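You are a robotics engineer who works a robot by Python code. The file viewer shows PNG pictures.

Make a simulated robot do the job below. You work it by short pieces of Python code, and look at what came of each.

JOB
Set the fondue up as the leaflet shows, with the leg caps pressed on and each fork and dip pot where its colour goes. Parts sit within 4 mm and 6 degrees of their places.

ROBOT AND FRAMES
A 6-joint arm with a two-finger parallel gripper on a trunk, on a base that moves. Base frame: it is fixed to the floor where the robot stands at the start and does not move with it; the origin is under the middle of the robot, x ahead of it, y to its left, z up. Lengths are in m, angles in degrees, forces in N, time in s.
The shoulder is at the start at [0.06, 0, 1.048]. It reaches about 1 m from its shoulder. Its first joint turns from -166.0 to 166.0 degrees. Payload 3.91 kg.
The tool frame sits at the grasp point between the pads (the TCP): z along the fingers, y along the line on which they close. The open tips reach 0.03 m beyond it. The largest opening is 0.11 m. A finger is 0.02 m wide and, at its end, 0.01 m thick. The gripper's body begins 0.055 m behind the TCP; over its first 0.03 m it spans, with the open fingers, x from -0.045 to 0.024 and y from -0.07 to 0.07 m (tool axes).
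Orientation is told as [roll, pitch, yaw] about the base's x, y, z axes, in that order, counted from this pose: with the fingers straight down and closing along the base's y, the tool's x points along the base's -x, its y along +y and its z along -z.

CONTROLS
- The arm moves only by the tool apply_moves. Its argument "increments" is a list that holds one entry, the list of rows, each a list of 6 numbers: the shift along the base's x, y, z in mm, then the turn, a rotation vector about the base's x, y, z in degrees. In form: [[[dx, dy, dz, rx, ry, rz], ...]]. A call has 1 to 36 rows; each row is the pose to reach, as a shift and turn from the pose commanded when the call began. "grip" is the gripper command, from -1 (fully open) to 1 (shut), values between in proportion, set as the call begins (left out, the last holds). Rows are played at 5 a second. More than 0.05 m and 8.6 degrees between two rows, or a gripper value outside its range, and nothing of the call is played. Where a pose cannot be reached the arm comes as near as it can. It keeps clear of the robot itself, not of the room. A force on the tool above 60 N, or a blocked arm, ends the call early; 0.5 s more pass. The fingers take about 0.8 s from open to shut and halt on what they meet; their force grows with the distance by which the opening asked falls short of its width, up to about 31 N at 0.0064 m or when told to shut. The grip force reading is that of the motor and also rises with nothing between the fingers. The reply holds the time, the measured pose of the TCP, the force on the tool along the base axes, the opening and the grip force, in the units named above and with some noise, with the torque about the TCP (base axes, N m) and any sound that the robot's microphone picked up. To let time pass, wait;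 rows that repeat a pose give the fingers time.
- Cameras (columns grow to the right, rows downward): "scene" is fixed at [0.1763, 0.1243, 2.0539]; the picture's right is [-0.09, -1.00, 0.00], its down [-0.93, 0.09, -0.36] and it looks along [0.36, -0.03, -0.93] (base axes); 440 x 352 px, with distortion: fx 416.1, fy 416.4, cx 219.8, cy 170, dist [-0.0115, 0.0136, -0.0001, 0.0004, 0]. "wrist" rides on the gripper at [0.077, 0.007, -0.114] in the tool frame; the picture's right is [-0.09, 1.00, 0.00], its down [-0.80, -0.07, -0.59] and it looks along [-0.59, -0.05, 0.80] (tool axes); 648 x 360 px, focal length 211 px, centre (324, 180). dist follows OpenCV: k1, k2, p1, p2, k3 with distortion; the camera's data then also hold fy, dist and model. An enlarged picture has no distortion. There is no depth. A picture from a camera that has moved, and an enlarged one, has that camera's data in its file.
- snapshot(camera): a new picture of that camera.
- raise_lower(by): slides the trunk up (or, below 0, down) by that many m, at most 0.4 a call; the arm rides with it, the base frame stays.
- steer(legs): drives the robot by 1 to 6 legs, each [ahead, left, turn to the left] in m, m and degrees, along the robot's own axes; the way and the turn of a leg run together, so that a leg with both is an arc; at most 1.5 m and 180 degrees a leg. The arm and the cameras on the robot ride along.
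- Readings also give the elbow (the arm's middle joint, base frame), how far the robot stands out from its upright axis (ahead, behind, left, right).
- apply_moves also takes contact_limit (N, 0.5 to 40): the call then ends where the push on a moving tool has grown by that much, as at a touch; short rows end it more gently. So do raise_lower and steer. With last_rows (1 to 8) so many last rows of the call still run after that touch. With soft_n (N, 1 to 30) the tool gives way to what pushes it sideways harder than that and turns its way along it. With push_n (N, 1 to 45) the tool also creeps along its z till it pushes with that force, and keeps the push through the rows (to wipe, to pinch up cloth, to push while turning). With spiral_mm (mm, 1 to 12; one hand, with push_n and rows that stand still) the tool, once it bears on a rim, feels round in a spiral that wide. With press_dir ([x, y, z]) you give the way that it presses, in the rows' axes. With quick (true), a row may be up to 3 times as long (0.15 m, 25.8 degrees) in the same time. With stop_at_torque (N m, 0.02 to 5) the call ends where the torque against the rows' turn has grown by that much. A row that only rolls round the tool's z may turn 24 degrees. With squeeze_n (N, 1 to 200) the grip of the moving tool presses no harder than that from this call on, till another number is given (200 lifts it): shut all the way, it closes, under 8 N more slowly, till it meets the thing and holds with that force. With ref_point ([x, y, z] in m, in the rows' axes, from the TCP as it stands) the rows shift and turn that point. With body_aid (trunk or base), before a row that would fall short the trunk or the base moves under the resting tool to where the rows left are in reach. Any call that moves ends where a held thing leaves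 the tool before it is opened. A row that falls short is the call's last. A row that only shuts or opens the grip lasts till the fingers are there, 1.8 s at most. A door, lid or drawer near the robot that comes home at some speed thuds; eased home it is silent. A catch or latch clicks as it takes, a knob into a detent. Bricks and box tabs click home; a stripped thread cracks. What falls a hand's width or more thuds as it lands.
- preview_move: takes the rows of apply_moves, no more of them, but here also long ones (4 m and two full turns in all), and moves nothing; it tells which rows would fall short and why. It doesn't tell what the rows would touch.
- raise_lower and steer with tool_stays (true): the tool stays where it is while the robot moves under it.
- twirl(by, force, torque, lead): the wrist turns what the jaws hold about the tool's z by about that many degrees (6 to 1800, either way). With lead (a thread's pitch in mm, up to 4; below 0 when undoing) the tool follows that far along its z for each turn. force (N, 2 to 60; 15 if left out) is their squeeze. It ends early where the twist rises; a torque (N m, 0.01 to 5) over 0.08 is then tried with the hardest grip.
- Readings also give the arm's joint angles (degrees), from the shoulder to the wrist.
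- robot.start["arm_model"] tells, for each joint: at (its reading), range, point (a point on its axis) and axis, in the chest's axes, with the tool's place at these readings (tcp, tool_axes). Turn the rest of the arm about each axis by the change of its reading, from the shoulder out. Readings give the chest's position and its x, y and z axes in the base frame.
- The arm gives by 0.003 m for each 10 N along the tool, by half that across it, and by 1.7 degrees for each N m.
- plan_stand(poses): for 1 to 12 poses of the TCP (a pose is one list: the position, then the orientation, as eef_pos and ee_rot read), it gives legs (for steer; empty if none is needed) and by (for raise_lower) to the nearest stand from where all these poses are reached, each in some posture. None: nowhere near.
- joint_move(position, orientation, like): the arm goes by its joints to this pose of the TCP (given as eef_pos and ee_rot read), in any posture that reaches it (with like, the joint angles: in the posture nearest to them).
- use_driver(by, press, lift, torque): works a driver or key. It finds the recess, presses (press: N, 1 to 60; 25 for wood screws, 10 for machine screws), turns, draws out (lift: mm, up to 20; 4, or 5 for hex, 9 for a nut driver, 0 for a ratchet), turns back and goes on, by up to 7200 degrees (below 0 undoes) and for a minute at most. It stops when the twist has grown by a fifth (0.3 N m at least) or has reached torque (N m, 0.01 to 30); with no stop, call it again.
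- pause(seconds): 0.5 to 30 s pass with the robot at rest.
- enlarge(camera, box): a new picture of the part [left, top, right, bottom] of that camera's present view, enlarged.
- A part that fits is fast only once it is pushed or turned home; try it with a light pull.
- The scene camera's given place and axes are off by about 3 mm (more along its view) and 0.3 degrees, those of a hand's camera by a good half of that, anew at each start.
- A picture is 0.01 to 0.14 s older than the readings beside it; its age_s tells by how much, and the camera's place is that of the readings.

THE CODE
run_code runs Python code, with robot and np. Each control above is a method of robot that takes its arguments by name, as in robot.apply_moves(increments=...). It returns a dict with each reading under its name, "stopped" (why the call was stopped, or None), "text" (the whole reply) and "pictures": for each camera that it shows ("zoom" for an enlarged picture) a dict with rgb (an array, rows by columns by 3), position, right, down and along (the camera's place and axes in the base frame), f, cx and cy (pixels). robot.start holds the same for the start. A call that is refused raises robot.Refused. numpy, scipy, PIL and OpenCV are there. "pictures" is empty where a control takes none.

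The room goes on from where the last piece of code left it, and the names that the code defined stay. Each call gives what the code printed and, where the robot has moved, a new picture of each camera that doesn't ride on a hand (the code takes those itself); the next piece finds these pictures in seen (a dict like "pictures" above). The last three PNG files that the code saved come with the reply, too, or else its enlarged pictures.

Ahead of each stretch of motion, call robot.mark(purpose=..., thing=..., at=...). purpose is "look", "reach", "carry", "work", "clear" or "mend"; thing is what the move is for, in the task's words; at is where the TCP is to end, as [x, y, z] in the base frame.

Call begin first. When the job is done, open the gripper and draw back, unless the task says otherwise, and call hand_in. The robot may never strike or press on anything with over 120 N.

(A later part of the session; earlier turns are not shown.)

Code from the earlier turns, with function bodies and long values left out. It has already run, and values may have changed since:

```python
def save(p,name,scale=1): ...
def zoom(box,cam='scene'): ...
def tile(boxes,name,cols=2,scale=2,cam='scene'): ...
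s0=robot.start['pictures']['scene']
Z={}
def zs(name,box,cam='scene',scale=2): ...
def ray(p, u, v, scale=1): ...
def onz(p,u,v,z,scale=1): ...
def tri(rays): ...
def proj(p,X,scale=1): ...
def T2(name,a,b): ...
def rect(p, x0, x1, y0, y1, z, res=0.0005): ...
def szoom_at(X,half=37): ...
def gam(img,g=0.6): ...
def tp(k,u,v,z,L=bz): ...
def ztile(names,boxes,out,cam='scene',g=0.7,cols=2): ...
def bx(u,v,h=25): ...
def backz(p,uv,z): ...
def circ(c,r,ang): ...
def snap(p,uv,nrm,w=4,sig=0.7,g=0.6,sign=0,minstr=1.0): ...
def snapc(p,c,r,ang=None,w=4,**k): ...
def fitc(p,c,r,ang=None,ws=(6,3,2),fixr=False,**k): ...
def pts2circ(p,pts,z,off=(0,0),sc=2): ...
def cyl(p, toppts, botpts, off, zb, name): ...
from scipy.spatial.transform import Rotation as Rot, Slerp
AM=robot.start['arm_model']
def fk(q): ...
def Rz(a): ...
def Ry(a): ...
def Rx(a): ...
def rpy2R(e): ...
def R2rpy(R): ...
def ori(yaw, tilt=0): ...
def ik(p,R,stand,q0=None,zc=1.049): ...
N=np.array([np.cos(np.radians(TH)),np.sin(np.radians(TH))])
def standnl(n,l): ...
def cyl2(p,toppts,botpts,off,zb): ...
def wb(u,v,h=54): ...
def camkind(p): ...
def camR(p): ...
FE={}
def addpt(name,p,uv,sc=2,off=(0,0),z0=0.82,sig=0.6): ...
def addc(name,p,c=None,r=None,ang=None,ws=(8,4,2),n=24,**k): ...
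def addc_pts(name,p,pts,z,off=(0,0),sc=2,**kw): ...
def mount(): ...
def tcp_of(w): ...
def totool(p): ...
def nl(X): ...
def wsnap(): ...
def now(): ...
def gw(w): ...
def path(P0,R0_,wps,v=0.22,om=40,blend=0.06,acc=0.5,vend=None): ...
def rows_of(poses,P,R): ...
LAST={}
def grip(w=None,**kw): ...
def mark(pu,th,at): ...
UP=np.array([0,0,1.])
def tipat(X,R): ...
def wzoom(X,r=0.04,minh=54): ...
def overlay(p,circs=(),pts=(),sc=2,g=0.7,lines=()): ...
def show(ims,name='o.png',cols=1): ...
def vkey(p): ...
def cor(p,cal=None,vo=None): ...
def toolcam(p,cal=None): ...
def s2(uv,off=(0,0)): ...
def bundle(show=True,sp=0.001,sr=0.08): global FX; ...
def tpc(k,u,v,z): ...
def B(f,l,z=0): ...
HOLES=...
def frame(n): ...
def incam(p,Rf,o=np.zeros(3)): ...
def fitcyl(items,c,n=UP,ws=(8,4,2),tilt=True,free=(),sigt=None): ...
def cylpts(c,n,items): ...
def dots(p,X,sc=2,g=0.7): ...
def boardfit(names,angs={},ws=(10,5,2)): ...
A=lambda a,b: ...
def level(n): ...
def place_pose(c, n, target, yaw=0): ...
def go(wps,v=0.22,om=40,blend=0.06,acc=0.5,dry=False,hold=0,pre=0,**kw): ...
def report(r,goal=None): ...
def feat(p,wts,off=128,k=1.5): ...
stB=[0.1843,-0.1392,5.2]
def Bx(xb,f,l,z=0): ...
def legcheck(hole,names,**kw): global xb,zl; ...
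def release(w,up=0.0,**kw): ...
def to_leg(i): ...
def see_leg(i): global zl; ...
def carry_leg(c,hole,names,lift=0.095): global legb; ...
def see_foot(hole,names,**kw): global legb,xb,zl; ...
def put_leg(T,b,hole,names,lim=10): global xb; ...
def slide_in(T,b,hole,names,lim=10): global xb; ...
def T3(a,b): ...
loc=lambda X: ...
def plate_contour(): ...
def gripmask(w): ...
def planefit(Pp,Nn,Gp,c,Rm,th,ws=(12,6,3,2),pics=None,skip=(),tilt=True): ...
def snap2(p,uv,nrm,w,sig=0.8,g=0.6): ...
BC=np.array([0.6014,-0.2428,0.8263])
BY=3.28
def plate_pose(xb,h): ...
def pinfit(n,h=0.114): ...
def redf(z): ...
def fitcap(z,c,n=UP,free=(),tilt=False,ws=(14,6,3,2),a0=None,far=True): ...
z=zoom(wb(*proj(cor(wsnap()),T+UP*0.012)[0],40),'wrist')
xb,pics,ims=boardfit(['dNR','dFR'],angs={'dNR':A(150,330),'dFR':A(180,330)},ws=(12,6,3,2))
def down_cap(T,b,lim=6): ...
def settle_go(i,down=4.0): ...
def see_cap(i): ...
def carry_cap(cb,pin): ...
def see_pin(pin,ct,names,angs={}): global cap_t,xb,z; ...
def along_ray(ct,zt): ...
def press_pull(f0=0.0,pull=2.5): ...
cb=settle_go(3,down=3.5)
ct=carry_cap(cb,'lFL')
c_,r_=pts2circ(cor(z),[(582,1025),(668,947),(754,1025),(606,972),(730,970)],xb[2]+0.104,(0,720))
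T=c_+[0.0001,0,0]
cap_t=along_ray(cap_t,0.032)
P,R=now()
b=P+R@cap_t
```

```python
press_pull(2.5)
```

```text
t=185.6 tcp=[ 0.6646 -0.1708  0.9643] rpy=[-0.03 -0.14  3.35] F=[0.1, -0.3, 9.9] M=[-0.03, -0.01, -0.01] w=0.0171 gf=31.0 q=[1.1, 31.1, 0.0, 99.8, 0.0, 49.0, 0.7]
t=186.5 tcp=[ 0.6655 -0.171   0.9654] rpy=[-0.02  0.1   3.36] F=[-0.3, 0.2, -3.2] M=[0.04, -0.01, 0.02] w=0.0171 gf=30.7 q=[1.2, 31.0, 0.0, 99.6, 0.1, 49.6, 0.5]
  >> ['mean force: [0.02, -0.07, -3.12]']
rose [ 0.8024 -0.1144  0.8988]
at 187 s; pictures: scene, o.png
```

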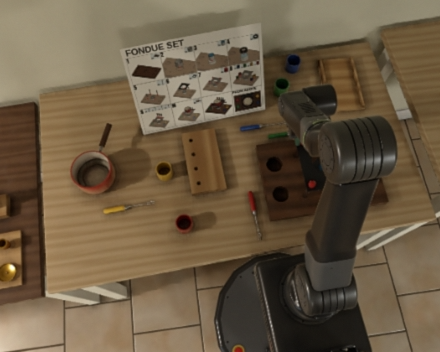

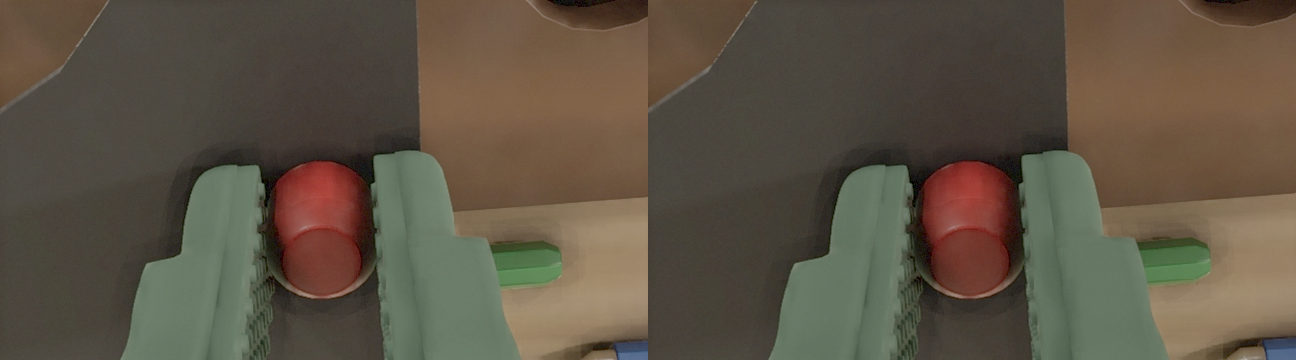

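```python
def fkT(q):
    T=np.eye(4);out=[]
    for i in range(7):
        a=np.array(AM['axis'][i],float);p=np.array(AM['point'][i])
        if np.linalg.norm(a)>0.5:
            R=Rot.from_rotvec(a/np.linalg.norm(a)*np.radians(q[i]-AM['at'][i])).as_matrix();M=np.eye(4);M[:3,:3]=R;M[:3,3]=p-R@p;T=T@M
        out.append(T.copy())
    return out
def boxpts(lo,hi,st=0.012,edges=False):
    g=[np.linspace(lo[i],hi[i],max(2,int(np.ceil((hi[i]-lo[i])/st))+1)) for i in range(3)]
    I=np.stack(np.meshgrid(*[np.arange(len(x)) for x in g],indexing='ij'),-1).reshape(-1,3)
    k=sum(((I[:,i]==0)|(I[:,i]==len(g[i])-1)).astype(int) for i in range(3))
    I=I[k>=(2 if edges else 1)];return np.stack([g[i][I[:,i]] for i in range(3)],1)
WC=np.array(AM['point'][5]);a6=np.array(AM['axis'][5]);d5=np.array(AM['axis'][4]);F5=np.array([d5,a6,np.cross(d5,a6)]).T
F6=np.array([np.cross(a6,[0,0,-1.]),a6,[0,0,-1.]]).T
def toolpts(w,edges=False):
    o={}
    o['tip']=np.vstack([boxpts([-.01,s*w/2 if s>0 else -w/2-.01,.01],[.01,w/2+.01 if s>0 else -w/2,.03],.005,edges) for s in(1,-1)])
    o['finger']=np.vstack([boxpts([-.01,w/2 if s>0 else -w/2-.016,-.055],[.01,w/2+.016 if s>0 else -w/2,.01],.008,edges) for s in(1,-1)])
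    o['body']=np.vstack([boxpts([-.045,-.072,-.085],[.024,.072,-.055],.012,edges),boxpts([-.045,-.072,-.135],[.032,.072,-.085],.012,edges)])
    o['camera']=np.vstack([boxpts([.062,-.008,-.142],[.102,.022,-.100],.012,edges),boxpts([.02,0,-.15],[.08,.014,-.122],.012,edges)])
    return o
def armpts(q,stand,edges=False,zc=1.049):
    T=fkT(q);Rb=Rz(stand[2]);o=np.array([stand[0],stand[1],zc])
    tr=lambda T,X:(X@T[:3,:3].T+T[:3,3])@Rb.T+o
    return {'wrist':tr(T[5],WC+boxpts([-.04,-.04,-.04],[.04,.04,.07],.015,edges)@F6.T),
            'forearm':np.vstack([tr(T[4],WC+boxpts([-.17,.04,-.04],[.04,.09,.04],.015,edges)@F5.T),tr(T[4],WC+boxpts([-.36,-.05,-.05],[-.15,.07,.05],.02,edges)@F5.T)])}
def allpts(P,R,q,stand,w,edges=False):
    o={k:P+v@R.T for k,v in toolpts(w,edges).items()};o.update(armpts(q,stand,edges));return o
X=np.vstack(list(allpts(np.array([0.3405,-0.1585,1.0495]),ori(5.3),[69.3,25.7,0,90.1,0,64.2,-69.3],[0.1443,0.2637,5.3],0.11,True).values()))
im1=dots(Z['grip'],X,g=0.5)
P,R=now();zz=zoom(bx(318,122,50));X=np.vstack(list(allpts(P,R,LAST['r']['joint angles'],stB,0.017,True).values()))
show([im1,dots(zz,X,g=0.5)],cols=2)
```

```text
at 187 s; pictures: o.png
```

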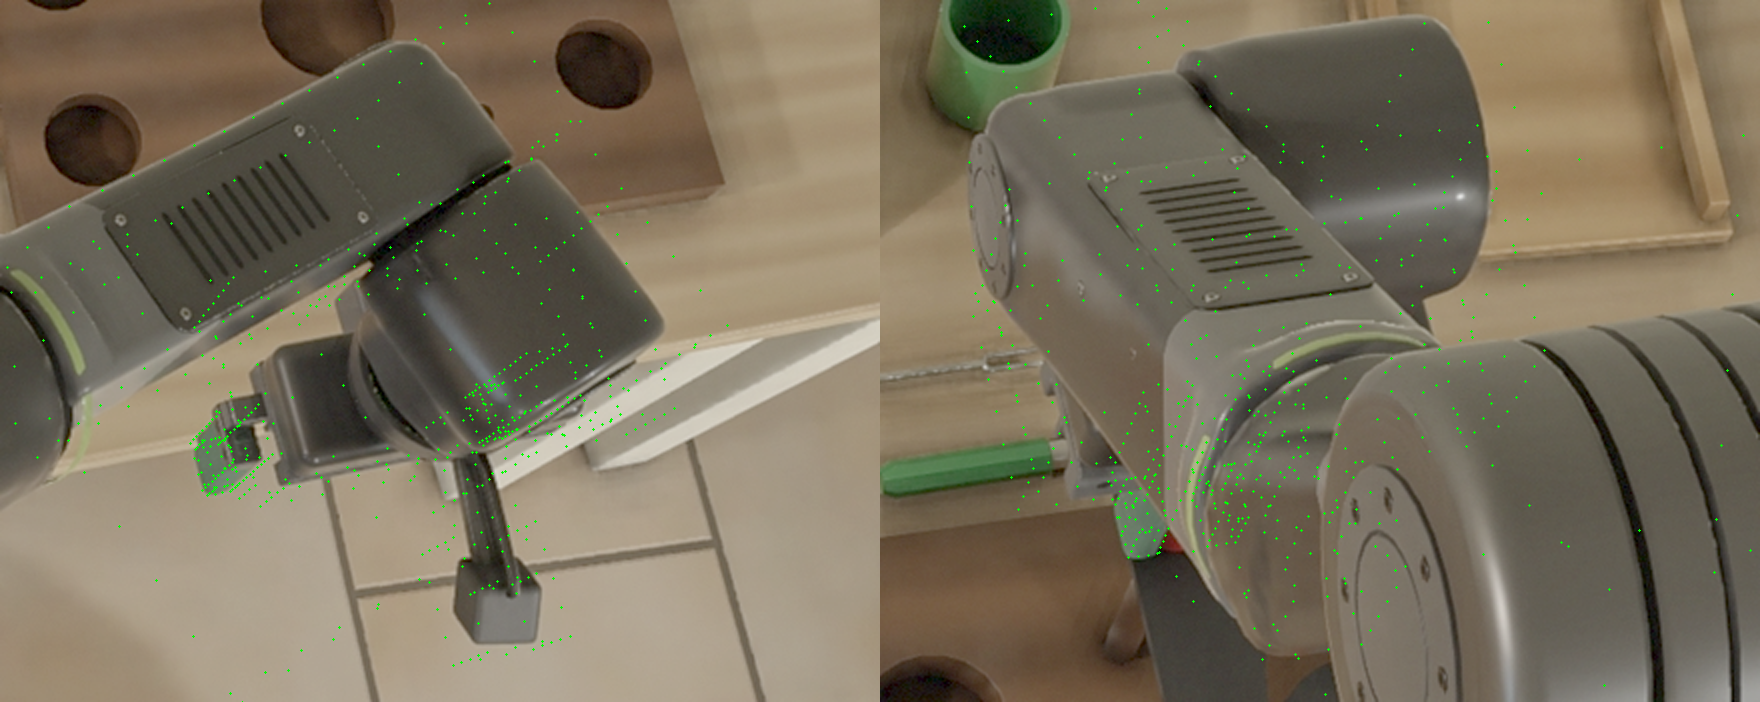

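```python
ZT=0.7995;sc=cor(s0)
DP={}
DP['blue']=cyl2(cor(Z['bg']),[(418,822),(520,737),(628,830),(528,911)],[(500,1019),(440,1001),(560,1000),(394,940)],(0,702),ZT)
DP['green']=cyl2(cor(Z['bg']),[(247,1160),(352,1077),(462,1170),(358,1260)],[(335,1360),(270,1340),(400,1338),(226,1275)],(0,702),ZT)
c,r=pts2circ(cor(Z['sa']),[(90,275),(168,204),(244,275),(166,347)],0.8435,sc=3);DP['yellow']=np.array([c[0],c[1],r,0.8435])
DP['red']=np.array([FE['redO'][0],FE['redO'][1],0.025,0.8438]);print(DP)
DPC={k:np.array([v[0],v[1],0.8437]) for k,v in DP.items()}
# forks: handle end, ferrule/handle joint, tine tips in the first scene picture
FK={}
for k,(a,b_) in dict(blue=((721,386),(860,369)),green=((806,410),(942,390)),yellow=((309,635),(463,605)),red=((751,574),(782,717))).items():
    FK[k]=(onz(sc,*a,ZT+0.007,3),onz(sc,*b_,ZT+0.006,3));d=FK[k][1]-FK[k][0];print(k,FK[k],np.linalg.norm(d),np.degrees(np.arctan2(d[1],d[0])))
lbl=onz(sc,432,404,ZT+0.003,3);lbr=onz(sc,796,330,ZT+0.003,3);ltl=onz(sc,362,148,1.048,3);ltr=onz(sc,780,72,1.048,3);print(lbl,lbr,ltl,ltr,np.linalg.norm(ltl-lbl),np.linalg.norm(ltl-ltr),np.linalg.norm(lbl-lbr))
def sd_box(X,c,Rm,h):
    q=np.abs((X-c)@Rm)-h;return np.linalg.norm(np.maximum(q,0),axis=1)+np.minimum(q.max(1),0)
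def sd_cyl(X,c,r,z0,z1):
    q=np.stack([np.linalg.norm(X[:,:2]-np.array(c)[:2],axis=1)-r,np.abs(X[:,2]-(z0+z1)/2)-(z1-z0)/2],1);return np.linalg.norm(np.maximum(q,0),axis=1)+np.minimum(q.max(1),0)
def sd_cap(X,a,b,r):
    t=np.clip((X-a)@(b-a)/((b-a)@(b-a)),0,1);return np.linalg.norm(X-a-np.outer(t,b-a),axis=1)-r
lx=(lbr-lbl)/np.linalg.norm(lbr-lbl);lu=(ltl+ltr-lbl-lbr)/2;lh=np.linalg.norm(lu);lu-=lx*(lu@lx);lu/=np.linalg.norm(lu);lR=np.array([lx,lu,np.cross(lx,lu)]).T
lc=(lbl+lbr+ltl+ltr)/4;ln_=np.array([-lx[1],lx[0],0])
OB={'table':lambda X:X[:,2]-ZT,'wall':lambda X:1.046-X[:,:2]@N,
 'leaflet':lambda X:np.minimum(sd_box(X,lc-lR[:,2]*0.004,lR,np.array([.212,lh/2+.002,.005])),sd_box(X,(lbl+lbr)/2+ln_*0.09,np.array([lx,ln_,UP]).T,np.array([.212,.09,.004]))),
 'board':lambda X:sd_box(X,B(0,0,-.0135),Rz(BY),np.array([.125,.185,.0135])),
 'plate':lambda X:sd_box(X,B(.0165,0,.102),Rz(BY),np.array([.1015,.085,.002])),
 'caps':lambda X:np.min([np.minimum(sd_cyl(X,B(f,l),.009,BC[2]+.104,BC[2]+.122),sd_cyl(X,B(f,l),.006,BC[2],BC[2]+.1)) for f in(.068,-.068) for l in (.068,-.068)],0),
 'rack':lambda X:sd_box(X,np.array([0.683,0.124,0.811]),Rz(4.8),np.array([.108,.056,.012])),
 'rest':lambda X:sd_box(X,np.array([0.927,-0.377,0.811]),Rz(0),np.array([.103,.066,.012])),
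 'fpot':lambda X:np.minimum(sd_cyl(X,FE['potO'],.063,ZT,0.873),sd_cap(X,np.array([0.72,0.45,0.86]),np.array([0.825,0.415,0.87]),.012)),
 'trunk':lambda X:np.minimum(sd_box(X,np.r_[np.array(stB[:2])+0.03*N,0.78],Rz(stB[2]),np.array([.145,.125,.095])),sd_cyl(X,np.array(stB[:2])+0.06*N,.1,0.87,1.12))}
for k in DPC: OB['dip_'+k]=(lambda X,k=k:sd_cyl(X,DPC[k],.025,DPC[k][2]-.044,DPC[k][2]))
for k in FK: OB['fork_'+k]=(lambda X,k=k:sd_cap(X,FK[k][0],FK[k][1],.007))
def clear(poses,w,skip=(),q0=None,extra=None,thr=0.03,stand=None):
    stand=stand or stB;best={};q=q0;qs=[];bad=0
    for i,(P,R) in enumerate(poses):
        q,e=ik(P,R,stand,q);qs.append(q);bad=max(bad,e)
        pts=allpts(P,R,q,stand,w)
        if extra is not None: pts['held']=P+extra@R.T
        for pn,X in pts.items():
            for on,f in OB.items():
                if on in skip or (on=='trunk' and pn=='forearm'): continue
                d=f(X).min()
                if d<best.get((pn,on),(9,0))[0]: best[(pn,on)]=(d,i)
    qs=np.array(qs)
    print('ik err',bad,'q end',qs[-1],*(['min',qs.min(0),'max',qs.max(0),'step',np.abs(np.diff(qs,axis=0)).max().round(1)] if len(qs)>1 else []))
    print('   ',{f'{a}/{b}':(int(round(d*1000)),i) for (a,b),(d,i) in sorted(best.items(),key=lambda t:t[1][0]) if d<thr})
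    return qs
for k,yaws in [('blue',[5,30,45,60]),('green',[45,60,93]),('yellow',[5,40,93]),('red',[5,-40,-87])]:
    for y in yaws:
        for t in [12,20]:
            R=ori(y,t);G=tipat(DPC[k]-UP*0.019,R);print(k,y,t,end=' ');clear([(G+UP*0.08,R),(G+UP*0.04,R),(G,R)][1:],0.068,skip=('dip_'+k,'table'))
for n,y in [('dNR',93.3),('dFR',93.3),('dNL',-86.7),('dFL',-86.7)]:
    R=ori(y,12);G=tipat(B(*HOLES[n][:2],0.026-0.019),R);print(n,end=' ');clear([(G,R)],0.068)
```

```text
{'blue': array([ 1.0158, -0.2196,  0.0251,  0.8432]), 'green': array([ 0.9252, -0.1656,  0.0251,  0.8425]), 'yellow': array([0.6546, 0.2498, 0.0251, 0.8435]), 'red': array([0.4782, 0.1978, 0.025 , 0.8438])}
blue (array([ 0.7896, -0.0082,  0.8065]), array([ 0.7965, -0.166 ,  0.8055])) 0.15793083473435396 -87.48683365431465
green (array([ 0.7514, -0.0985,  0.8065]), array([ 0.762 , -0.2531,  0.8055])) 0.15497211313128845 -86.07376337276628
yellow (array([0.5457, 0.4476, 0.8065]), array([0.5633, 0.2881, 0.8055])) 0.16044191596990062 -83.72595488199214
red (array([ 0.5682, -0.0147,  0.8065]), array([ 0.4151, -0.0276,  0.8055])) 0.15361194706575373 -175.19799210118939
[0.7997 0.3136 0.8025] [ 0.854  -0.1016  0.8025] [0.9594 0.3358 1.048 ] [ 1.012 -0.081  1.048] 0.2936675358165795 0.42008182030686353 0.4187413066979956
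blue 5 12 ik err 0 q end [ 7.3 74.   0.  34.   1.8 60.1 -7.8] min [ 7.3 71.1  0.  33.5  1.7 60.1 -7.8] max [ 7.3 74.   0.  34.   1.8 63.5 -7.7] step 3.4
    {'body/wall': (28, 0)}
blue 5 20 ik err 0 q end [ 7.6 70.3  0.  43.7  3.6 46.2 -9.4] min [ 7.6 67.1  0.  43.4  3.4 46.2 -9.4] max [ 7.6 70.3  0.  43.7  3.6 49.7 -9.2] step 3.5
    {}
blue 30 12 ik err 0 q end [  8.9  75.4   0.   30.    7.4  64.8 -36.3] min [  8.9  72.5   0.   29.5   7.2  64.8 -36.3] max [  8.9  75.4   0.   30.    7.4  68.1 -35.8] step 3.3
    {'body/wall': (1, 0), 'tip/wall': (28, 0), 'finger/wall': (29, 0)}
blue 30 20 ik err 0 q end [ 10.4  72.1   0.   37.5  14.1  54.6 -41.8] min [ 10.4  69.1   0.   37.3  13.6  54.6 -41.8] max [ 10.4  72.1   0.   37.5  14.1  57.8 -40.8] step 3.2
    {'body/wall': (13, 0), 'tip/wall': (28, 0), 'finger/dip_green': (28, 1)}
blue 45 12 ik err 0 q end [  9.7  76.9   0.   26.1   9.8  69.4 -52.3] min [  9.7  74.1   0.   25.6   9.6  69.4 -52.3] max [  9.7  76.9   0.   26.1   9.8  72.7 -51.7] step 3.3
    {'body/wall': (-11, 0), 'finger/wall': (19, 0), 'tip/wall': (20, 0), 'forearm/wall': (28, 1), 'finger/dip_green': (29, 1)}
blue 45 20 ik err 0 q end [ 11.7  74.4   0.   31.9  17.7  62.1 -58.2] min [ 11.7  71.4   0.   31.7  17.2  62.1 -58.2] max [ 11.7  74.4   0.   31.9  17.7  65.2 -57.1] step 3.1
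    {'body/wall': (-1, 0), 'tip/wall': (20, 0), 'finger/wall': (21, 0), 'finger/dip_green': (28, 1)}
blue 60 12 ik err 0 q end [ 10.2  79.    0.   21.2  11.3  74.9 -67.5] min [ 10.2  76.3   0.   20.6  11.2  74.9 -67.5] max [ 10.2  79.    0.   21.2  11.3  78.2 -66.8] step 3.3
    {'body/wall': (-19, 0), 'finger/wall': (11, 0), 'tip/wall': (14, 0), 'forearm/wall': (20, 1), 'wrist/wall': (28, 1)}
blue 60 20 ik err 0 q end [ 12.6  77.5   0.   24.7  19.6  71.  -72.7] min [ 12.6  74.6   0.   24.4  19.3  71.  -72.7] max [ 12.6  77.5   0.   24.7  19.6  74.  -71.6] step 3.0
    {'body/wall': (-11, 0), 'finger/wall': (13, 0), 'tip/wall': (14, 0)}
green 45 12 ik err 0 q end [  5.5  63.7   0.   55.6  10.8  52.8 -51.3] min [  5.5  60.3   0.   55.2  10.3  52.8 -51.3] max [  5.5  63.7   0.   55.6  10.8  56.4 -50.4] step 3.6
    {'body/leaflet': (23, 1), 'finger/leaflet': (27, 1), 'tip/leaflet': (30, 0)}
green 45 20 ik err 0 q end [  7.9  62.2   0.   58.9  20.3  46.9 -60.1] min [  7.8  58.7   0.   58.8  19.3  46.9 -60.1] max [  7.9  62.2   0.   58.9  20.3  50.3 -58.4] step 3.5
    {'finger/leaflet': (29, 1), 'tip/leaflet': (30, 0)}
green 60 12 ik err 0 q end [  6.2  64.9   0.   52.6  12.6  57.3 -67.4] min [  6.2  61.6   0.   52.2  12.1  57.3 -67.4] max [  6.2  64.9   0.   52.6  12.6  60.9 -66.4] step 3.6
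    {}
green 60 20 ik err 0 q end [  9.   64.1   0.   54.2  22.2  54.6 -75.6] min [  9.   60.7   0.   54.1  21.3  54.6 -75.6] max [  9.   64.1   0.   54.2  22.2  57.9 -74. ] step 3.4
    {}
green 93 12 ik err 0 q end [  6.8  68.1   0.   45.1  13.   68.3 -99.5] min [  6.8  65.    0.   44.7  12.7  68.3 -99.5] max [  6.8  68.1   0.   45.1  13.   71.7 -98.7] step 3.4
    {}
green 93 20 ik err 0 q end [   9.6   69.4    0.    42.4   21.    72.1 -104.6] min [   9.6   66.3    0.    42.1   20.6   72.1 -104.6] max [   9.6   69.4    0.    42.4   21.    75.3 -103.3] step 3.2
    {'finger/dip_blue': (30, 1)}
yellow 5 12 ik err 0 q end [-47.9  52.5   0.   87.2 -16.3  33.2  61.3] min [-48.   48.3   0.   86.6 -16.3  33.2  59.1] max [-47.9  52.5   0.   87.2 -14.5  37.9  61.3] step 4.7
    {'tip/rack': (28, 1), 'finger/rack': (29, 1)}
yellow 5 20 ik err 0 q end [-49.3  52.1   0.   94.8 -38.5  24.6  83.6] min [-49.8  47.5   0.   93.7 -38.5  24.6  76.9] max [-49.3  52.1   0.   94.8 -32.1  29.4  83.6] step 6.7
    {'finger/rack': (28, 1), 'tip/rack': (28, 1)}
yellow 40 12 ik err 0 q end [-45.3  51.5   0.   87.4  -4.3  29.3  14.1] min [-45.3  47.1   0.   87.   -4.3  29.3  13.5] max [-45.3  51.5   0.   87.4  -3.8  34.1  14.1] step 4.8
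    {'finger/rack': (30, 1), 'tip/rack': (30, 1)}
yellow 40 20 ik err 0 q end [-45.8  50.5   0.   94.9 -14.1  15.4  23.9] min [-45.9  45.7   0.   94.1 -14.1  15.4  20.3] max [-45.8  50.5   0.   94.9 -10.5  20.9  23.9] step 5.5
    {'finger/rack': (27, 1), 'tip/rack': (29, 1)}
yellow 93 12 ik err 0 q end [-40.5  52.5   0.   80.9  14.1  39.1 -57.6] min [-40.6  48.4   0.   80.7  12.9  39.1 -57.6] max [-40.5  52.5   0.   80.9  14.1  43.4 -56.1] step 4.3
    {}
yellow 93 20 ik err 0 q end [-37.3  51.9   0.   82.4  27.   35.7 -71.1] min [-37.5  47.5   0.   82.4  24.6  35.7 -71.1] max [-37.3  51.9   0.   82.5  27.   39.5 -68. ] step 4.4
    {}
red 5 12 ik err 0 q end [-63.2  43.2   0.  116.7 -36.8  18.   98.3] min [-64.1  37.1   0.  114.8 -36.8  18.   87.8] max [-63.2  43.2   0.  116.7 -26.1  25.1  98.3] step 10.7
    {}
red 5 20 ik err 0 q end [-61.1  44.    0.  123.  -80.2  17.7 139.5] min [-65.   37.6   0.  121.4 -80.2  17.7 118.8] max [-61.1  44.    0.  123.  -56.9  21.7 139.5] step 23.3
    {}
red -40 12 ik err 0 q end [-64.7  45.    0.  108.3 -21.2  32.6 128.5] min [-64.9  39.5   0.  107.4 -21.2  32.6 124.9] max [-64.7  45.    0.  108.3 -18.2  38.7 128.5] step 6.1
    {}
red -40 20 ik err 0 q end [-68.1  46.8   0.  108.5 -31.4  37.1 140.6] min [-68.4  41.4   0.  107.6 -31.4  37.1 135.9] max [-68.1  46.8   0.  108.5 -27.5  42.6 140.6] step 5.5
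    {}
red -87 12 ik err 0 q end [-61.7  46.8   0.  100.4  -7.5  43.8 159.9] min [-61.7  41.7   0.   99.9  -7.5  43.8 158.9] max [-61.7  46.8   0.  100.4  -6.9  49.3 159.9] step 5.5
    {}
red -87 20 ik err 0 q end [-63.4  49.7   0.   96.1 -10.2  52.9 163.1] min [-63.4  44.9   0.   95.8 -10.2  52.9 162. ] max [-63.4  49.7   0.   96.1  -9.6  58.  163.1] step 5.1
    {}
dNR ik err 0 q end [  40.4   44.9    0.    97.9   13.3   45.5 -138.5]
    {'tip/board': (5, 0), 'finger/board': (24, 0), 'body/plate': (29, 0)}
dFR ik err 0 q end [  33.4   50.3    0.    84.6   13.    52.3 -130.1]
    {'tip/board': (5, 0), 'finger/board': (24, 0), 'body/plate': (29, 0)}
dNL ik err 0 q end [-19.5  38.6   0.  127.4 -31.9  21.3 141.9]
    {'tip/board': (5, 0), 'finger/board': (24, 0), 'body/plate': (29, 0)}
dFL ik err 0 q end [-15.   43.5   0.  109.5 -21.6  32.4 125.7]
    {'tip/board': (5, 0), 'finger/board': (24, 0), 'body/plate': (29, 0)}
at 187 s; pictures: none, as the robot has not moved
```

```python
settle_go(None,down=3.0)
def dipG(c,R): return np.array(c)-UP*0.0095-0.0202*R[:,2]
P,R=now()
Rd=ori(3,16);G=dipG(DPC['blue'],Rd);Hh=G+UP*0.04
wps=[(P+UP*0.045,None,0.03),([0.84,-0.245,1.0],ori(3,10),0.08),(Hh+UP*0.02,Rd,0.02),(Hh,Rd)]
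ps=path(P,R,wps);_=clear(ps[1:],0.068,q0=LAST['r']['joint angles'])
```

```text
t=187.4 tcp=[ 0.6658 -0.1688  0.9635] rpy=[0.04 0.12 3.34] F=[0.5, 0.2, 1.1] M=[0.0, 0.0, 0.0] w=0.0171 gf=31.6 q=[1.2, 31.1, 0.0, 99.6, 0.1, 49.3, 0.5]
t=188.2 tcp=[ 0.6656 -0.1686  0.9633] rpy=[0.04 0.18 3.34] F=[0.8, 0.4, 0.6] M=[-0.03, 0.0, 0.02] w=0.034 gf=0.0 q=[1.2, 31.2, 0.0, 99.7, 0.1, 49.3, 0.6]
ik err 0 q end [ 7.3 69.3  0.  38.1  1.8 56.7 -5.8] min [ 1.6 28.2  0.  38.1  0.2 54.2 -7.8] max [ 9.2 69.3  0.  97.6  1.8 57.7  0.2] step 8.2
    {'tip/dip_blue': (21, 11), 'body/wall': (30, 11), 'tip/caps': (30, 0)}
at 188 s; pictures: scene
```

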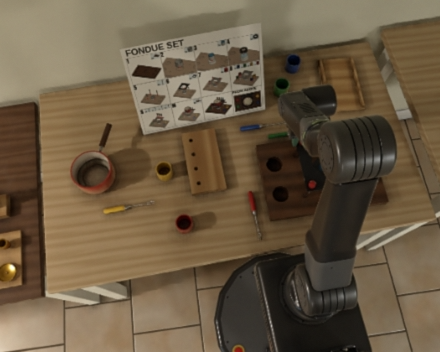

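```python
def see_dip(c0,n0=UP,tilt=False,ws=(16,8,4,2),col=None):
    P,R=now();cam=cor(wsnap())['position'];a0=np.degrees(np.arctan2(cam[1]-c0[1],cam[0]-c0[0]))
    z=wzoom(np.array(c0)-UP*0.018,0.04)
    # first the outer outline (far rim and near foot), then the inner rim as well
    c,n,it=fitcyl([[z,0,0.025,A(a0+130,a0+230)],[z,-0.044,0.025,A(a0-55,a0+55)]],c0,n0,ws=ws[:2],tilt=False)
    c,n,it=fitcyl([[z,0,0.025,A(a0+120,a0+240)],[z,0,0.022,A(a0-70,a0+70)],[z,-0.044,0.025,A(a0-60,a0+60)],[z,0,0.022,A(a0+115,a0+245)]],c,n0,ws=(5,3,2),tilt=tilt,sigt=0.04,free=[(2,'dz')])
    return c,n,dots(z,cylpts(c,n,it),g=0.55)
mark('reach','blue dip pot',G)
go(wps,grip=gw(0.068))
c,n,im=see_dip(DPC['blue']);show([im])
```

```text
t=191.3 tcp=[ 1.009  -0.2237  0.8939] rpy=[ -0.11 -15.92   3.09] F=[0.1, -0.2, 0.6] M=[0.0, -0.01, -0.05] w=0.0678 gf=0.0 q=[7.2, 69.0, 0.0, 38.2, 1.6, 56.9, -5.8] err=[-1.3 -3.8  0.3] [-0.11  0.07  0.06]
cyl [ 1.0178 -0.2194  0.8376] tilt [-0.  0.] res 0.086 [22, 37] []
cyl [ 1.0202 -0.2193  0.8353] tilt [0. 0.] res 0.175 [35, 30, 37, 39] [-47.1]
at 191 s; pictures: scene, o.png
```

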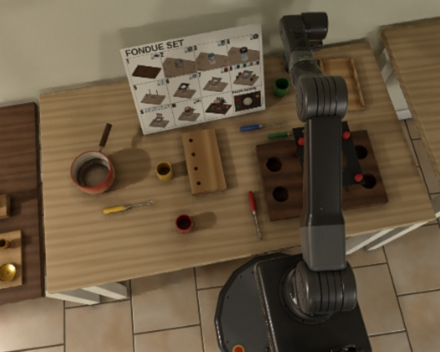

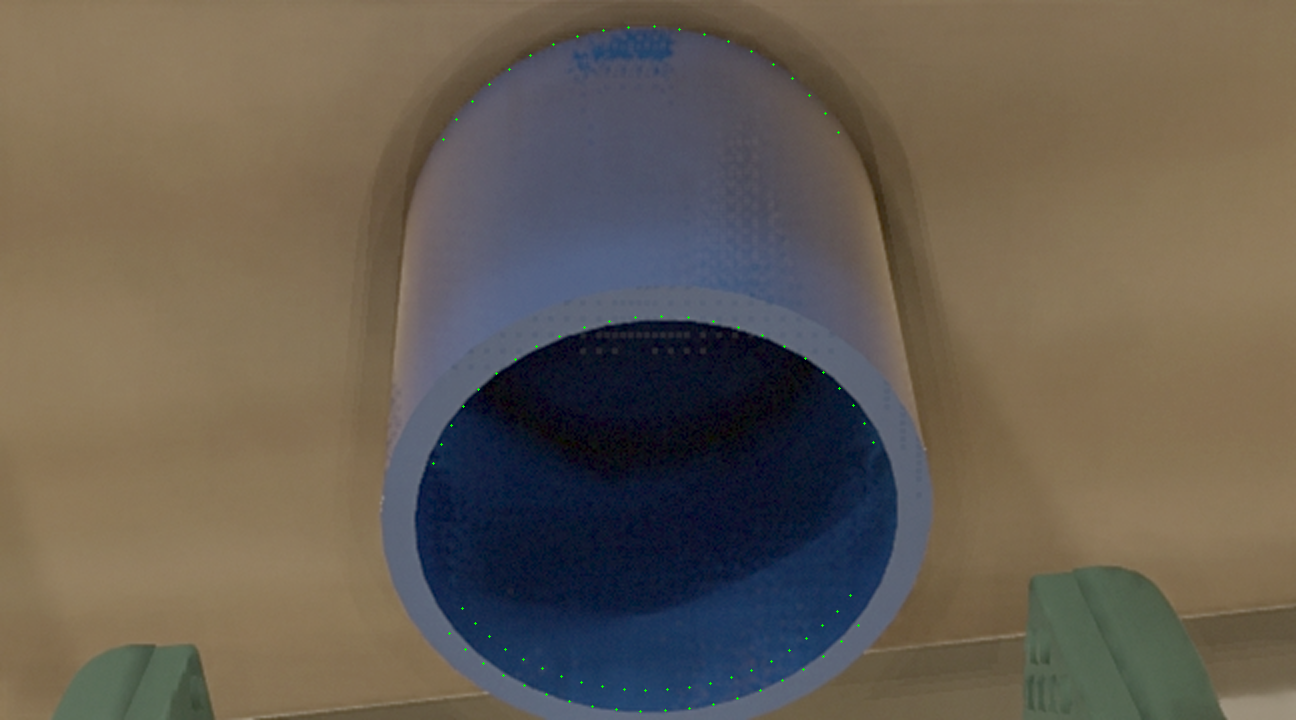

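```python
def see_dip(c0,n0=UP,tilt=False,ws=(22,10,4,2)):
    P,R=now();cam=cor(wsnap())['position'];a0=np.degrees(np.arctan2(cam[1]-c0[1],cam[0]-c0[0]))
    z=wzoom(np.array(c0)-UP*0.012,0.048)
    c,r,res,e=fitc(cor(z),c0,0.022,ws=ws[:3],fixr=True,sign=1)
    c,n,it=fitcyl([[z,0,0.022,None],[z,0,0.025,A(a0+110,a0+250)],[z,-0.044,0.025,A(a0-60,a0+60)]],c,n0,ws=(4,3,2),tilt=tilt,sigt=0.04,free=[(0,'r'),(2,'dz')] if not tilt else [])
    return c,n,dots(z,cylpts(c,n,it),g=0.55)
c,n,im=see_dip(DPC['blue']);show([im])
```

```text
cyl [ 1.0144 -0.2195  0.8449] tilt [-0. -0.] res 0.024 [90, 47, 38] [ 21.86 -43.87]
at 191 s; pictures: o.png
```

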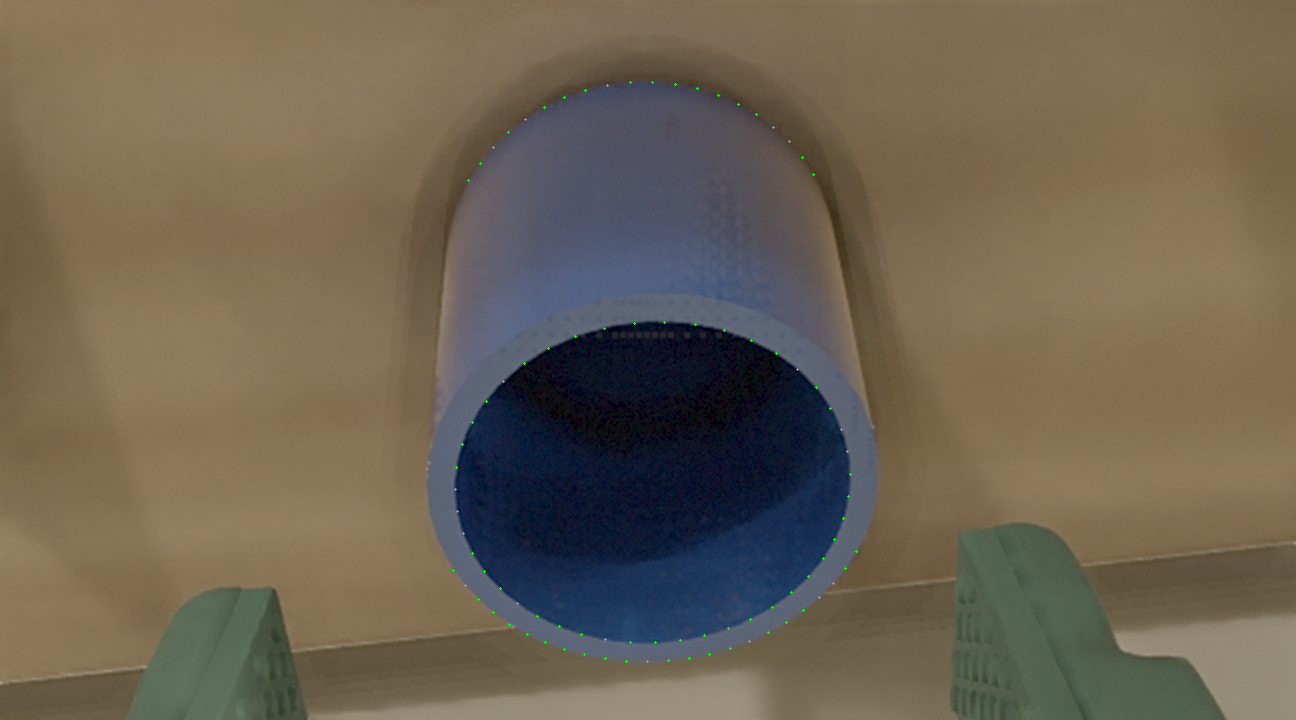

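```python
def grab_dip(c,Rd,col):
    global dip_t,dip_n
    G=dipG(c,Rd);mark('reach',col+' dip pot',G)
    go([(G,Rd)],v=0.1)
    grip(None,squeeze_n=18)
    P,R=now();c0=P+R@(Rd.T@(c-G))
    c,n,im=see_dip(c0,tilt=True);dip_t=R.T@(c-P);dip_n=R.T@n;print('in tool',dip_t*1000)
    return im
def dip_pose(T,yaw):
    P,R=now();D=Rz(yaw-np.degrees(np.arctan2(-R[0,1],R[1,1])))@level(R@dip_n);Rt=D@R
    return np.array(T)+UP*0.044-Rt@dip_t,Rt
def held_dip():
    F=frame(dip_n);return np.vstack([dip_t+circ([0,0,dz],0.025,np.arange(0,360,30.))@F.T for dz in (0,-0.022,-0.044)])
im=grab_dip(c-UP*0.0006,Rd,'blue');show([im])
P,R=now();Hp,Rt=dip_pose(B(-.05,-.14,0.008),BY+90)
wps=[(P+[-0.012,-0.003,0.07],None,0.04),([0.84,-0.39,0.96],Rz(45)@R,0.08),(Hp+[0.06,-0.03,0.05],Rt,0.04),(Hp+UP*0.025,Rt,0.02),(Hp,Rt)]
ps=path(P,R,wps);_=clear(ps,0.05,q0=LAST['r']['joint angles'],extra=held_dip(),skip=('dip_blue','table'));print(len(ps))
```

```text
t=192.4 tcp=[ 1.0087 -0.2187  0.8549] rpy=[ -0.14 -16.31   2.97] F=[0.0, 0.4, -0.7] M=[0.01, 0.01, -0.03] w=0.0678 gf=0.0 q=[6.9, 71.7, 0.0, 39.4, 1.5, 52.7, -5.5] err=[-0.2  1.1  0.7] [-0.12 -0.32 -0.07]
t=193.5 tcp=[ 1.0074 -0.2186  0.856 ] rpy=[ -0.08 -16.1    2.97] F=[0.5, -0.7, 1.1] M=[0.04, -0.02, 0.01] w=0.0494 gf=16.0 q=[6.9, 71.7, 0.0, 39.1, 1.6, 53.1, -5.6]
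  >> ['mean force: [-0.03, 0.0, 0.36]']
cyl [ 1.0138 -0.2184  0.8459] tilt [0.21 0.2 ] res 0.039 [90, 47, 38] []
in tool [-3.269  -0.1367 11.4826]
ik err 0 q end [  42.    42.9    0.    95.3   15.5   53.6 -140.5] min [   7.2   40.5    0.    40.     1.7   53.2 -140.5] max [42.  70.7  0.  95.3 17.9 65.8 -5.7] step 12.7
    {'held/board': (8, 17)}
18
at 194 s; pictures: scene, o.png
```

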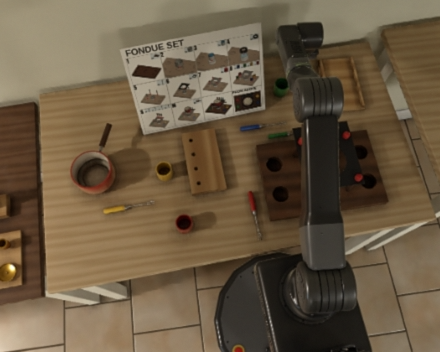

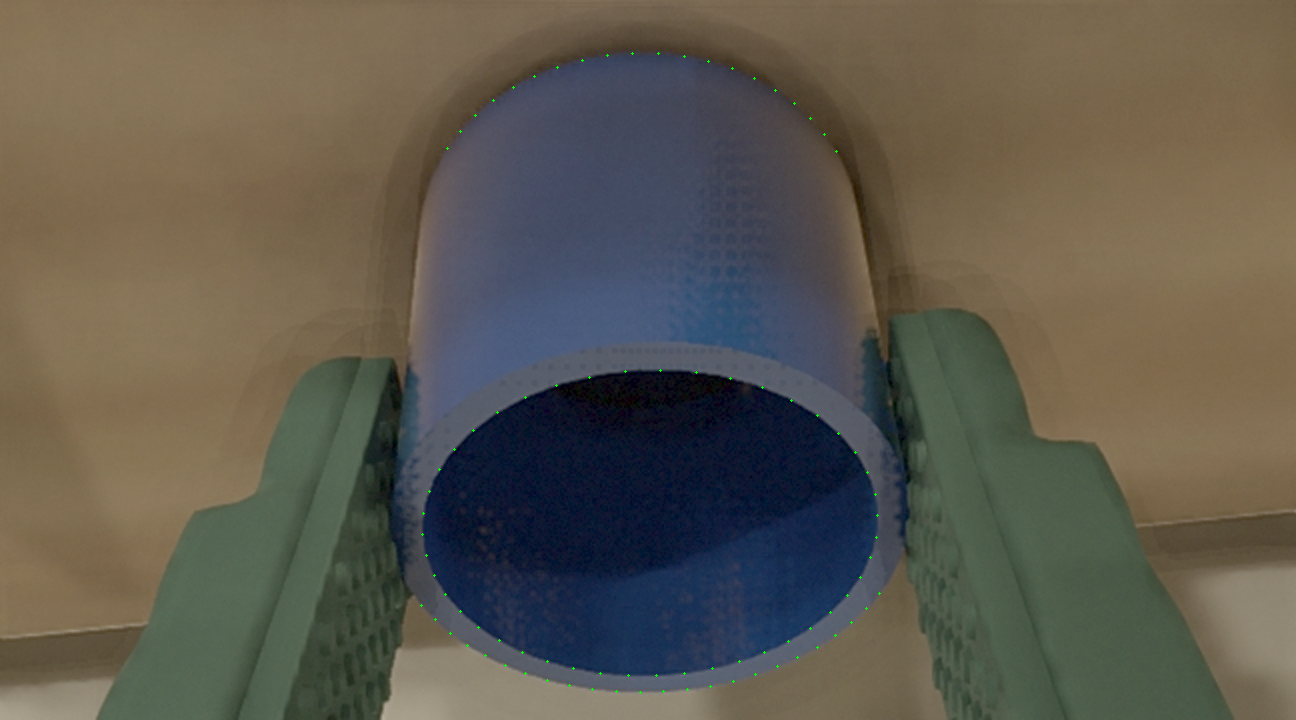

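```python
def see_recess(hole,names):
    global xb,dip_t,dip_n
    P,R=now();cam=cor(wsnap())['position'];T=B(*HOLES[hole][:2]);a0=np.degrees(np.arctan2(cam[1]-T[1],cam[0]-T[0]))
    c,n,im=see_dip(P+R@dip_t,R@dip_n,tilt=True,ws=(6,4,2));dip_t=R.T@(c-P);dip_n=R.T@n
    xb,pics,ims=boardfit([hole]+names,angs={hole:A(a0-62,a0+62)},ws=(14,7,3,2))
    T=Bx(xb,*HOLES[hole][:2]);b=c-0.044*n;print('foot-recess',((b-T)*1000).round(2))
    show([im]);show(ims,'o2.png',2);return T,b
mark('carry','blue dip pot',Hp-UP*0.026)
go(wps)
T,b=see_recess('dNR',['dFR'])
```

```text
t=197.5 tcp=[ 0.5621 -0.391   0.8855] rpy=[  0.21 -16.75  93.39] F=[-0.5, -0.2, -1.4] M=[-0.03, -0.03, 0.03] w=0.0494 gf=15.7 q=[41.2, 43.1, 0.0, 95.0, 15.6, 54.0, -140.0] err=[ 2.3  0.8 -2.9] [0.41 0.11 0.16]
cyl [ 0.5618 -0.3847  0.8755] tilt [ 0.13 -0.39] res 0.041 [89, 47, 40] []
board [ 0.6006 -0.2415  0.8262  3.4798] d [-0.82  1.27 -0.06] 0.2 res 0.084
foot-recess [ 2.55 -0.14  5.23]
at 198 s; pictures: scene, o.png, o2.png
```

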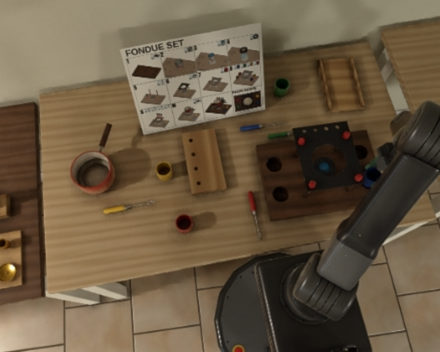

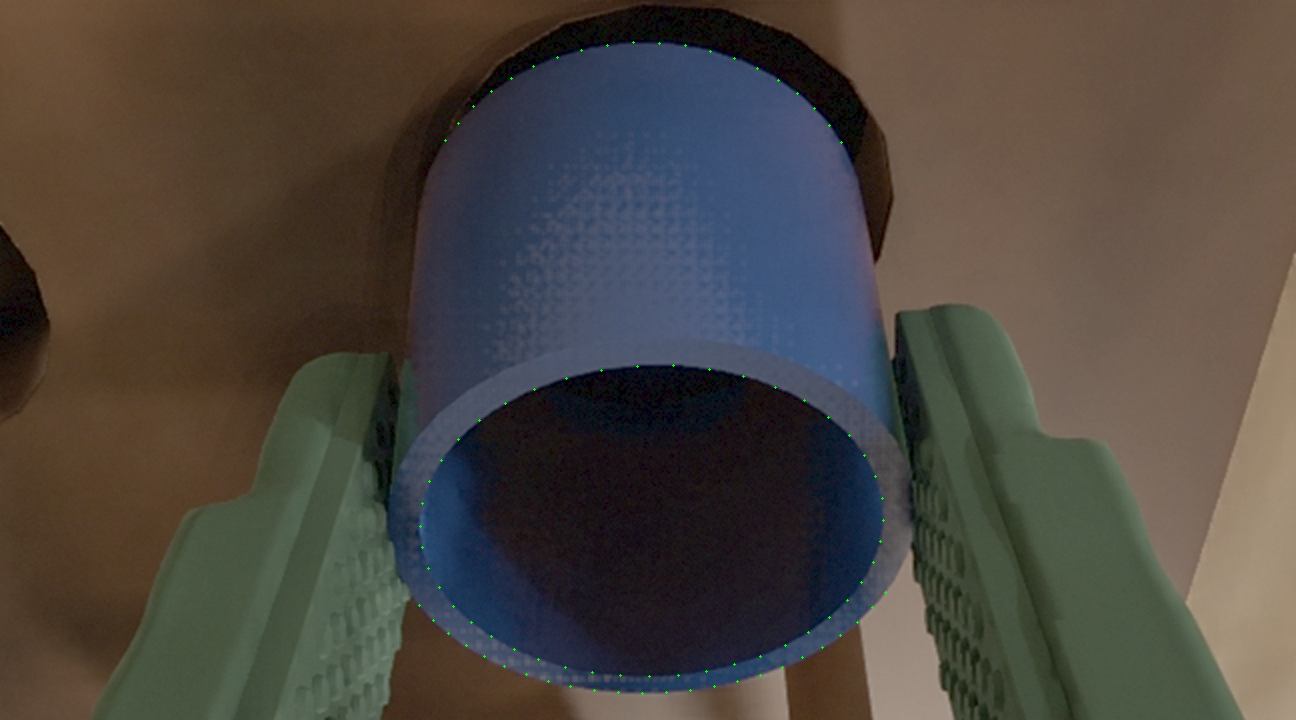

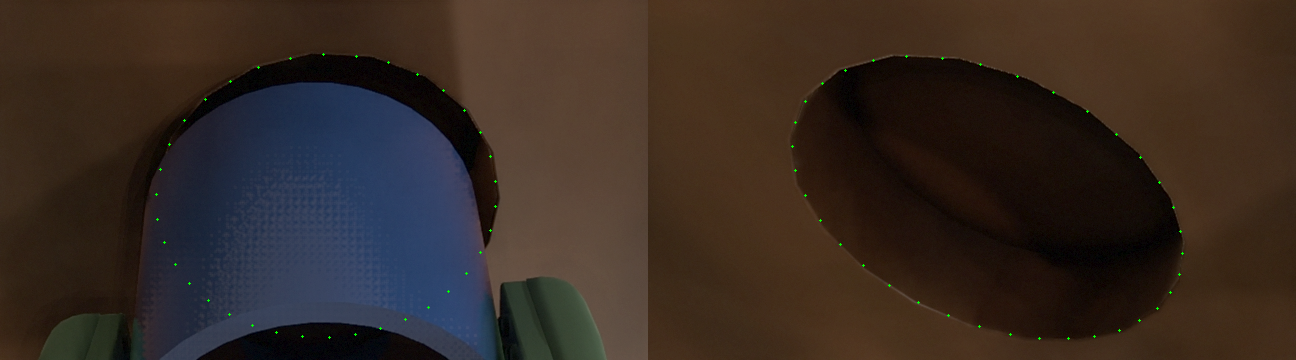

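```python
def put_dip(T,b,hole,names,col,lim=6):
    global xb
    P,R=now();d=(T-b)*1000;h=-d[2]
    mark('carry',col+' dip pot',P+(T-b)-UP*0.018)
    zs_=[z for z in (min(h,4.5),2,0,-3,-8,-13,-17,-20,-22) if z<=h]
    rows=[[d[0],d[1],d[2]+z,0,0,0] for z in zs_]
    report(robot.apply_moves(increments=[[[float(x) for x in r] for r in rows]],contact_limit=lim))
    P,R=now();print('foot by reading',((P+R@dip_t-0.044*(R@dip_n)-T)*1000).round(1))
    c,n,im=see_dip(P+R@dip_t,R@dip_n,tilt=False,ws=(6,4,2)) if False else (None,None,None)
    z=wzoom(P+R@dip_t-UP*0.012,0.048);show([overlay(z,[np.r_[T,0.026]],g=0.5)])
put_dip(T,b,'dNR',['dFR'],'blue')
```

```text
t=199.9 tcp=[ 0.5589 -0.3919  0.8625] rpy=[  0.27 -16.78  93.26] F=[0.3, -0.2, -0.4] M=[-0.02, -0.04, -0.02] w=0.0494 gf=15.8 q=[41.6, 45.8, 0.0, 95.5, 16.3, 50.9, -141.5]
  >> ["stopped in row 9: the force on the tool changed by as much as was asked; the commanded pose now lies on the row's line, as far along as the tool got"]
foot by reading [ -0.7  -1.  -17.8]
at 200 s; pictures: scene, o.png
```

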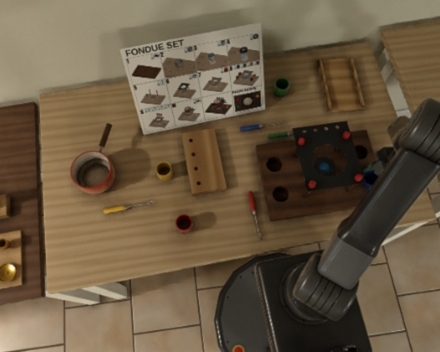

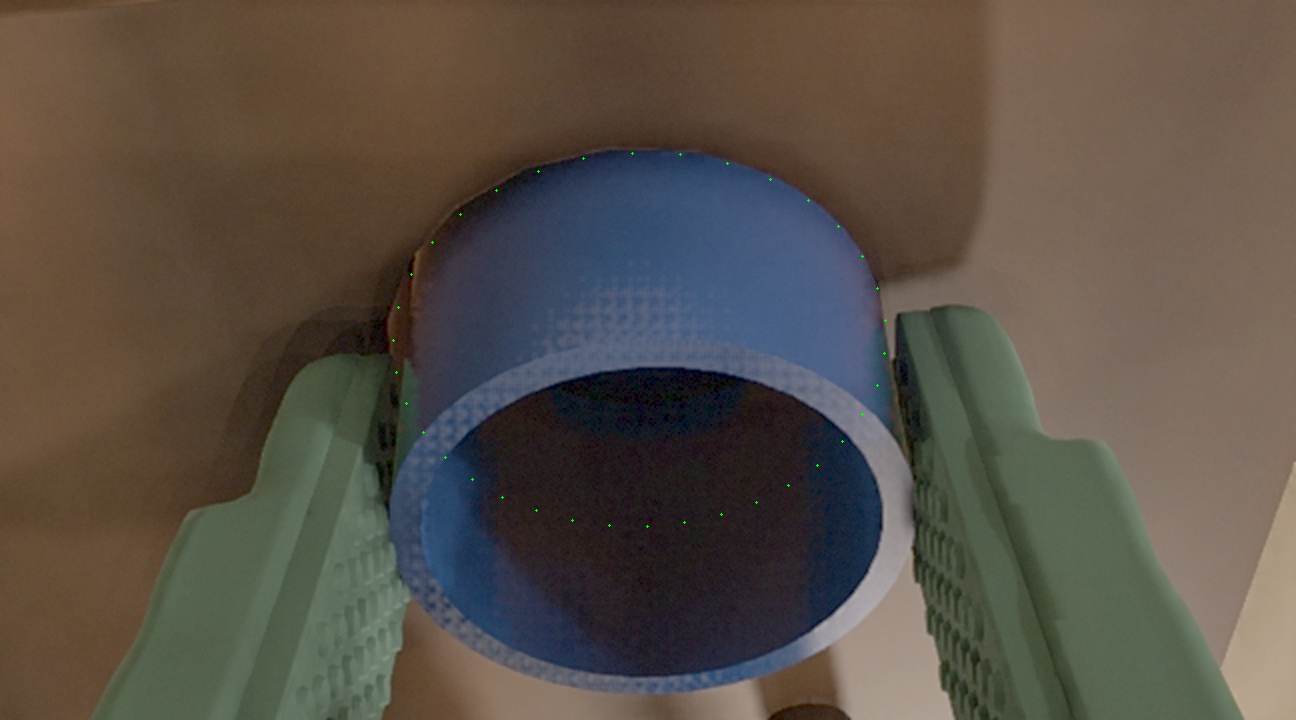

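```python
def checked_go(wps,w,skip=(),extra=None,minc=0.012,**kw):
    P,R=now();ps=path(P,R,wps,**{k:v for k,v in kw.items() if k in('v','om')});global BEST
    qs=clear(ps,w,q0=LAST['r']['joint angles'],skip=skip,extra=extra)
    if BEST<minc: print('NOT MOVED',BEST);return False
    go(wps,**kw);return True
def clear(poses,w,skip=(),q0=None,extra=None,thr=0.03,stand=None):
    global BEST
    stand=stand or stB;best={};q=q0;qs=[];bad=0
    for i,(P,R) in enumerate(poses):
        q,e=ik(P,R,stand,q);qs.append(q);bad=max(bad,e)
        pts=allpts(P,R,q,stand,w)
        if extra is not None: pts['held']=P+extra@R.T
        for pn,X in pts.items():
            for on,f in OB.items():
                if on in skip or f'{pn}/{on}' in skip or (on=='trunk' and pn=='forearm'): continue
                d=f(X).min()
                if d<best.get((pn,on),(9,0))[0]: best[(pn,on)]=(d,i)
    qs=np.array(qs);BEST=min(d for d,i in best.values()) if bad<1 else -1
    print('n',len(qs),'ik err',bad,'q end',qs[-1],*(['min',qs.min(0),'max',qs.max(0),'step',np.abs(np.diff(qs,axis=0)).max().round(1)] if len(qs)>1 else []))
    print('   ',{f'{a}/{b}':(int(round(d*1000)),i) for (a,b),(d,i) in sorted(best.items(),key=lambda t:t[1][0]) if d<thr})
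    return qs
DPC['blue']=B(-.05,-.14,0.026)
P,R=now();mark('clear','blue dip pot',P+UP*0.05)
release(0.068)
Rd=ori(50,16);G=dipG(DPC['green'],Rd);Hh=G+UP*0.04
mark('reach','green dip pot',G)
wps=[(P+[0,-0.01,0.07],None,0.05),([0.78,-0.37,0.96],ori(75,16),0.09),(Hh+[-0.01,-0.02,0.03],Rd,0.03),(Hh,Rd)]
if checked_go(wps,0.068,skip=('tip/dip_blue','finger/dip_blue','tip/board')):
    c,n,im=see_dip(DPC['green']);show([im])
```

```text
t=201.2 tcp=[ 0.5583 -0.392   0.8624] rpy=[  0.31 -16.82  93.24] F=[0.4, 0.0, -0.5] M=[-0.03, -0.01, -0.01] w=0.0683 gf=0.1 q=[41.7, 45.8, 0.0, 95.6, 16.3, 50.9, -141.5]
  >> ['mean force: [0.39, -0.15, -0.17]']
n 15 ik err 0 q end [  6.8  60.1   0.   55.5  15.3  55.3 -59.4] min [   6.8   39.8    0.    55.5   15.    52.3 -141.6] max [ 42.6  60.1   0.   95.1  17.7  66.6 -59.4] step 8.8
    {'tip/plate': (14, 7), 'finger/plate': (19, 7), 'tip/dip_green': (21, 14), 'tip/leaflet': (30, 14)}
t=204.5 tcp=[ 0.9218 -0.1695  0.8947] rpy=[  0.14 -15.45  50.14] F=[0.0, -1.2, -0.5] M=[-0.02, 0.0, 0.01] w=0.0683 gf=0.0 q=[6.3, 60.1, 0.0, 54.9, 14.6, 56.1, -58.5] err=[0.1 0.3 1.1] [-0.34  0.45  0.17]
cyl [ 0.9232 -0.1648  0.8451] tilt [ 0. -0.] res 0.024 [90, 47, 39] [ 21.94 -44.08]
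at 205 s; pictures: scene, o.png
```

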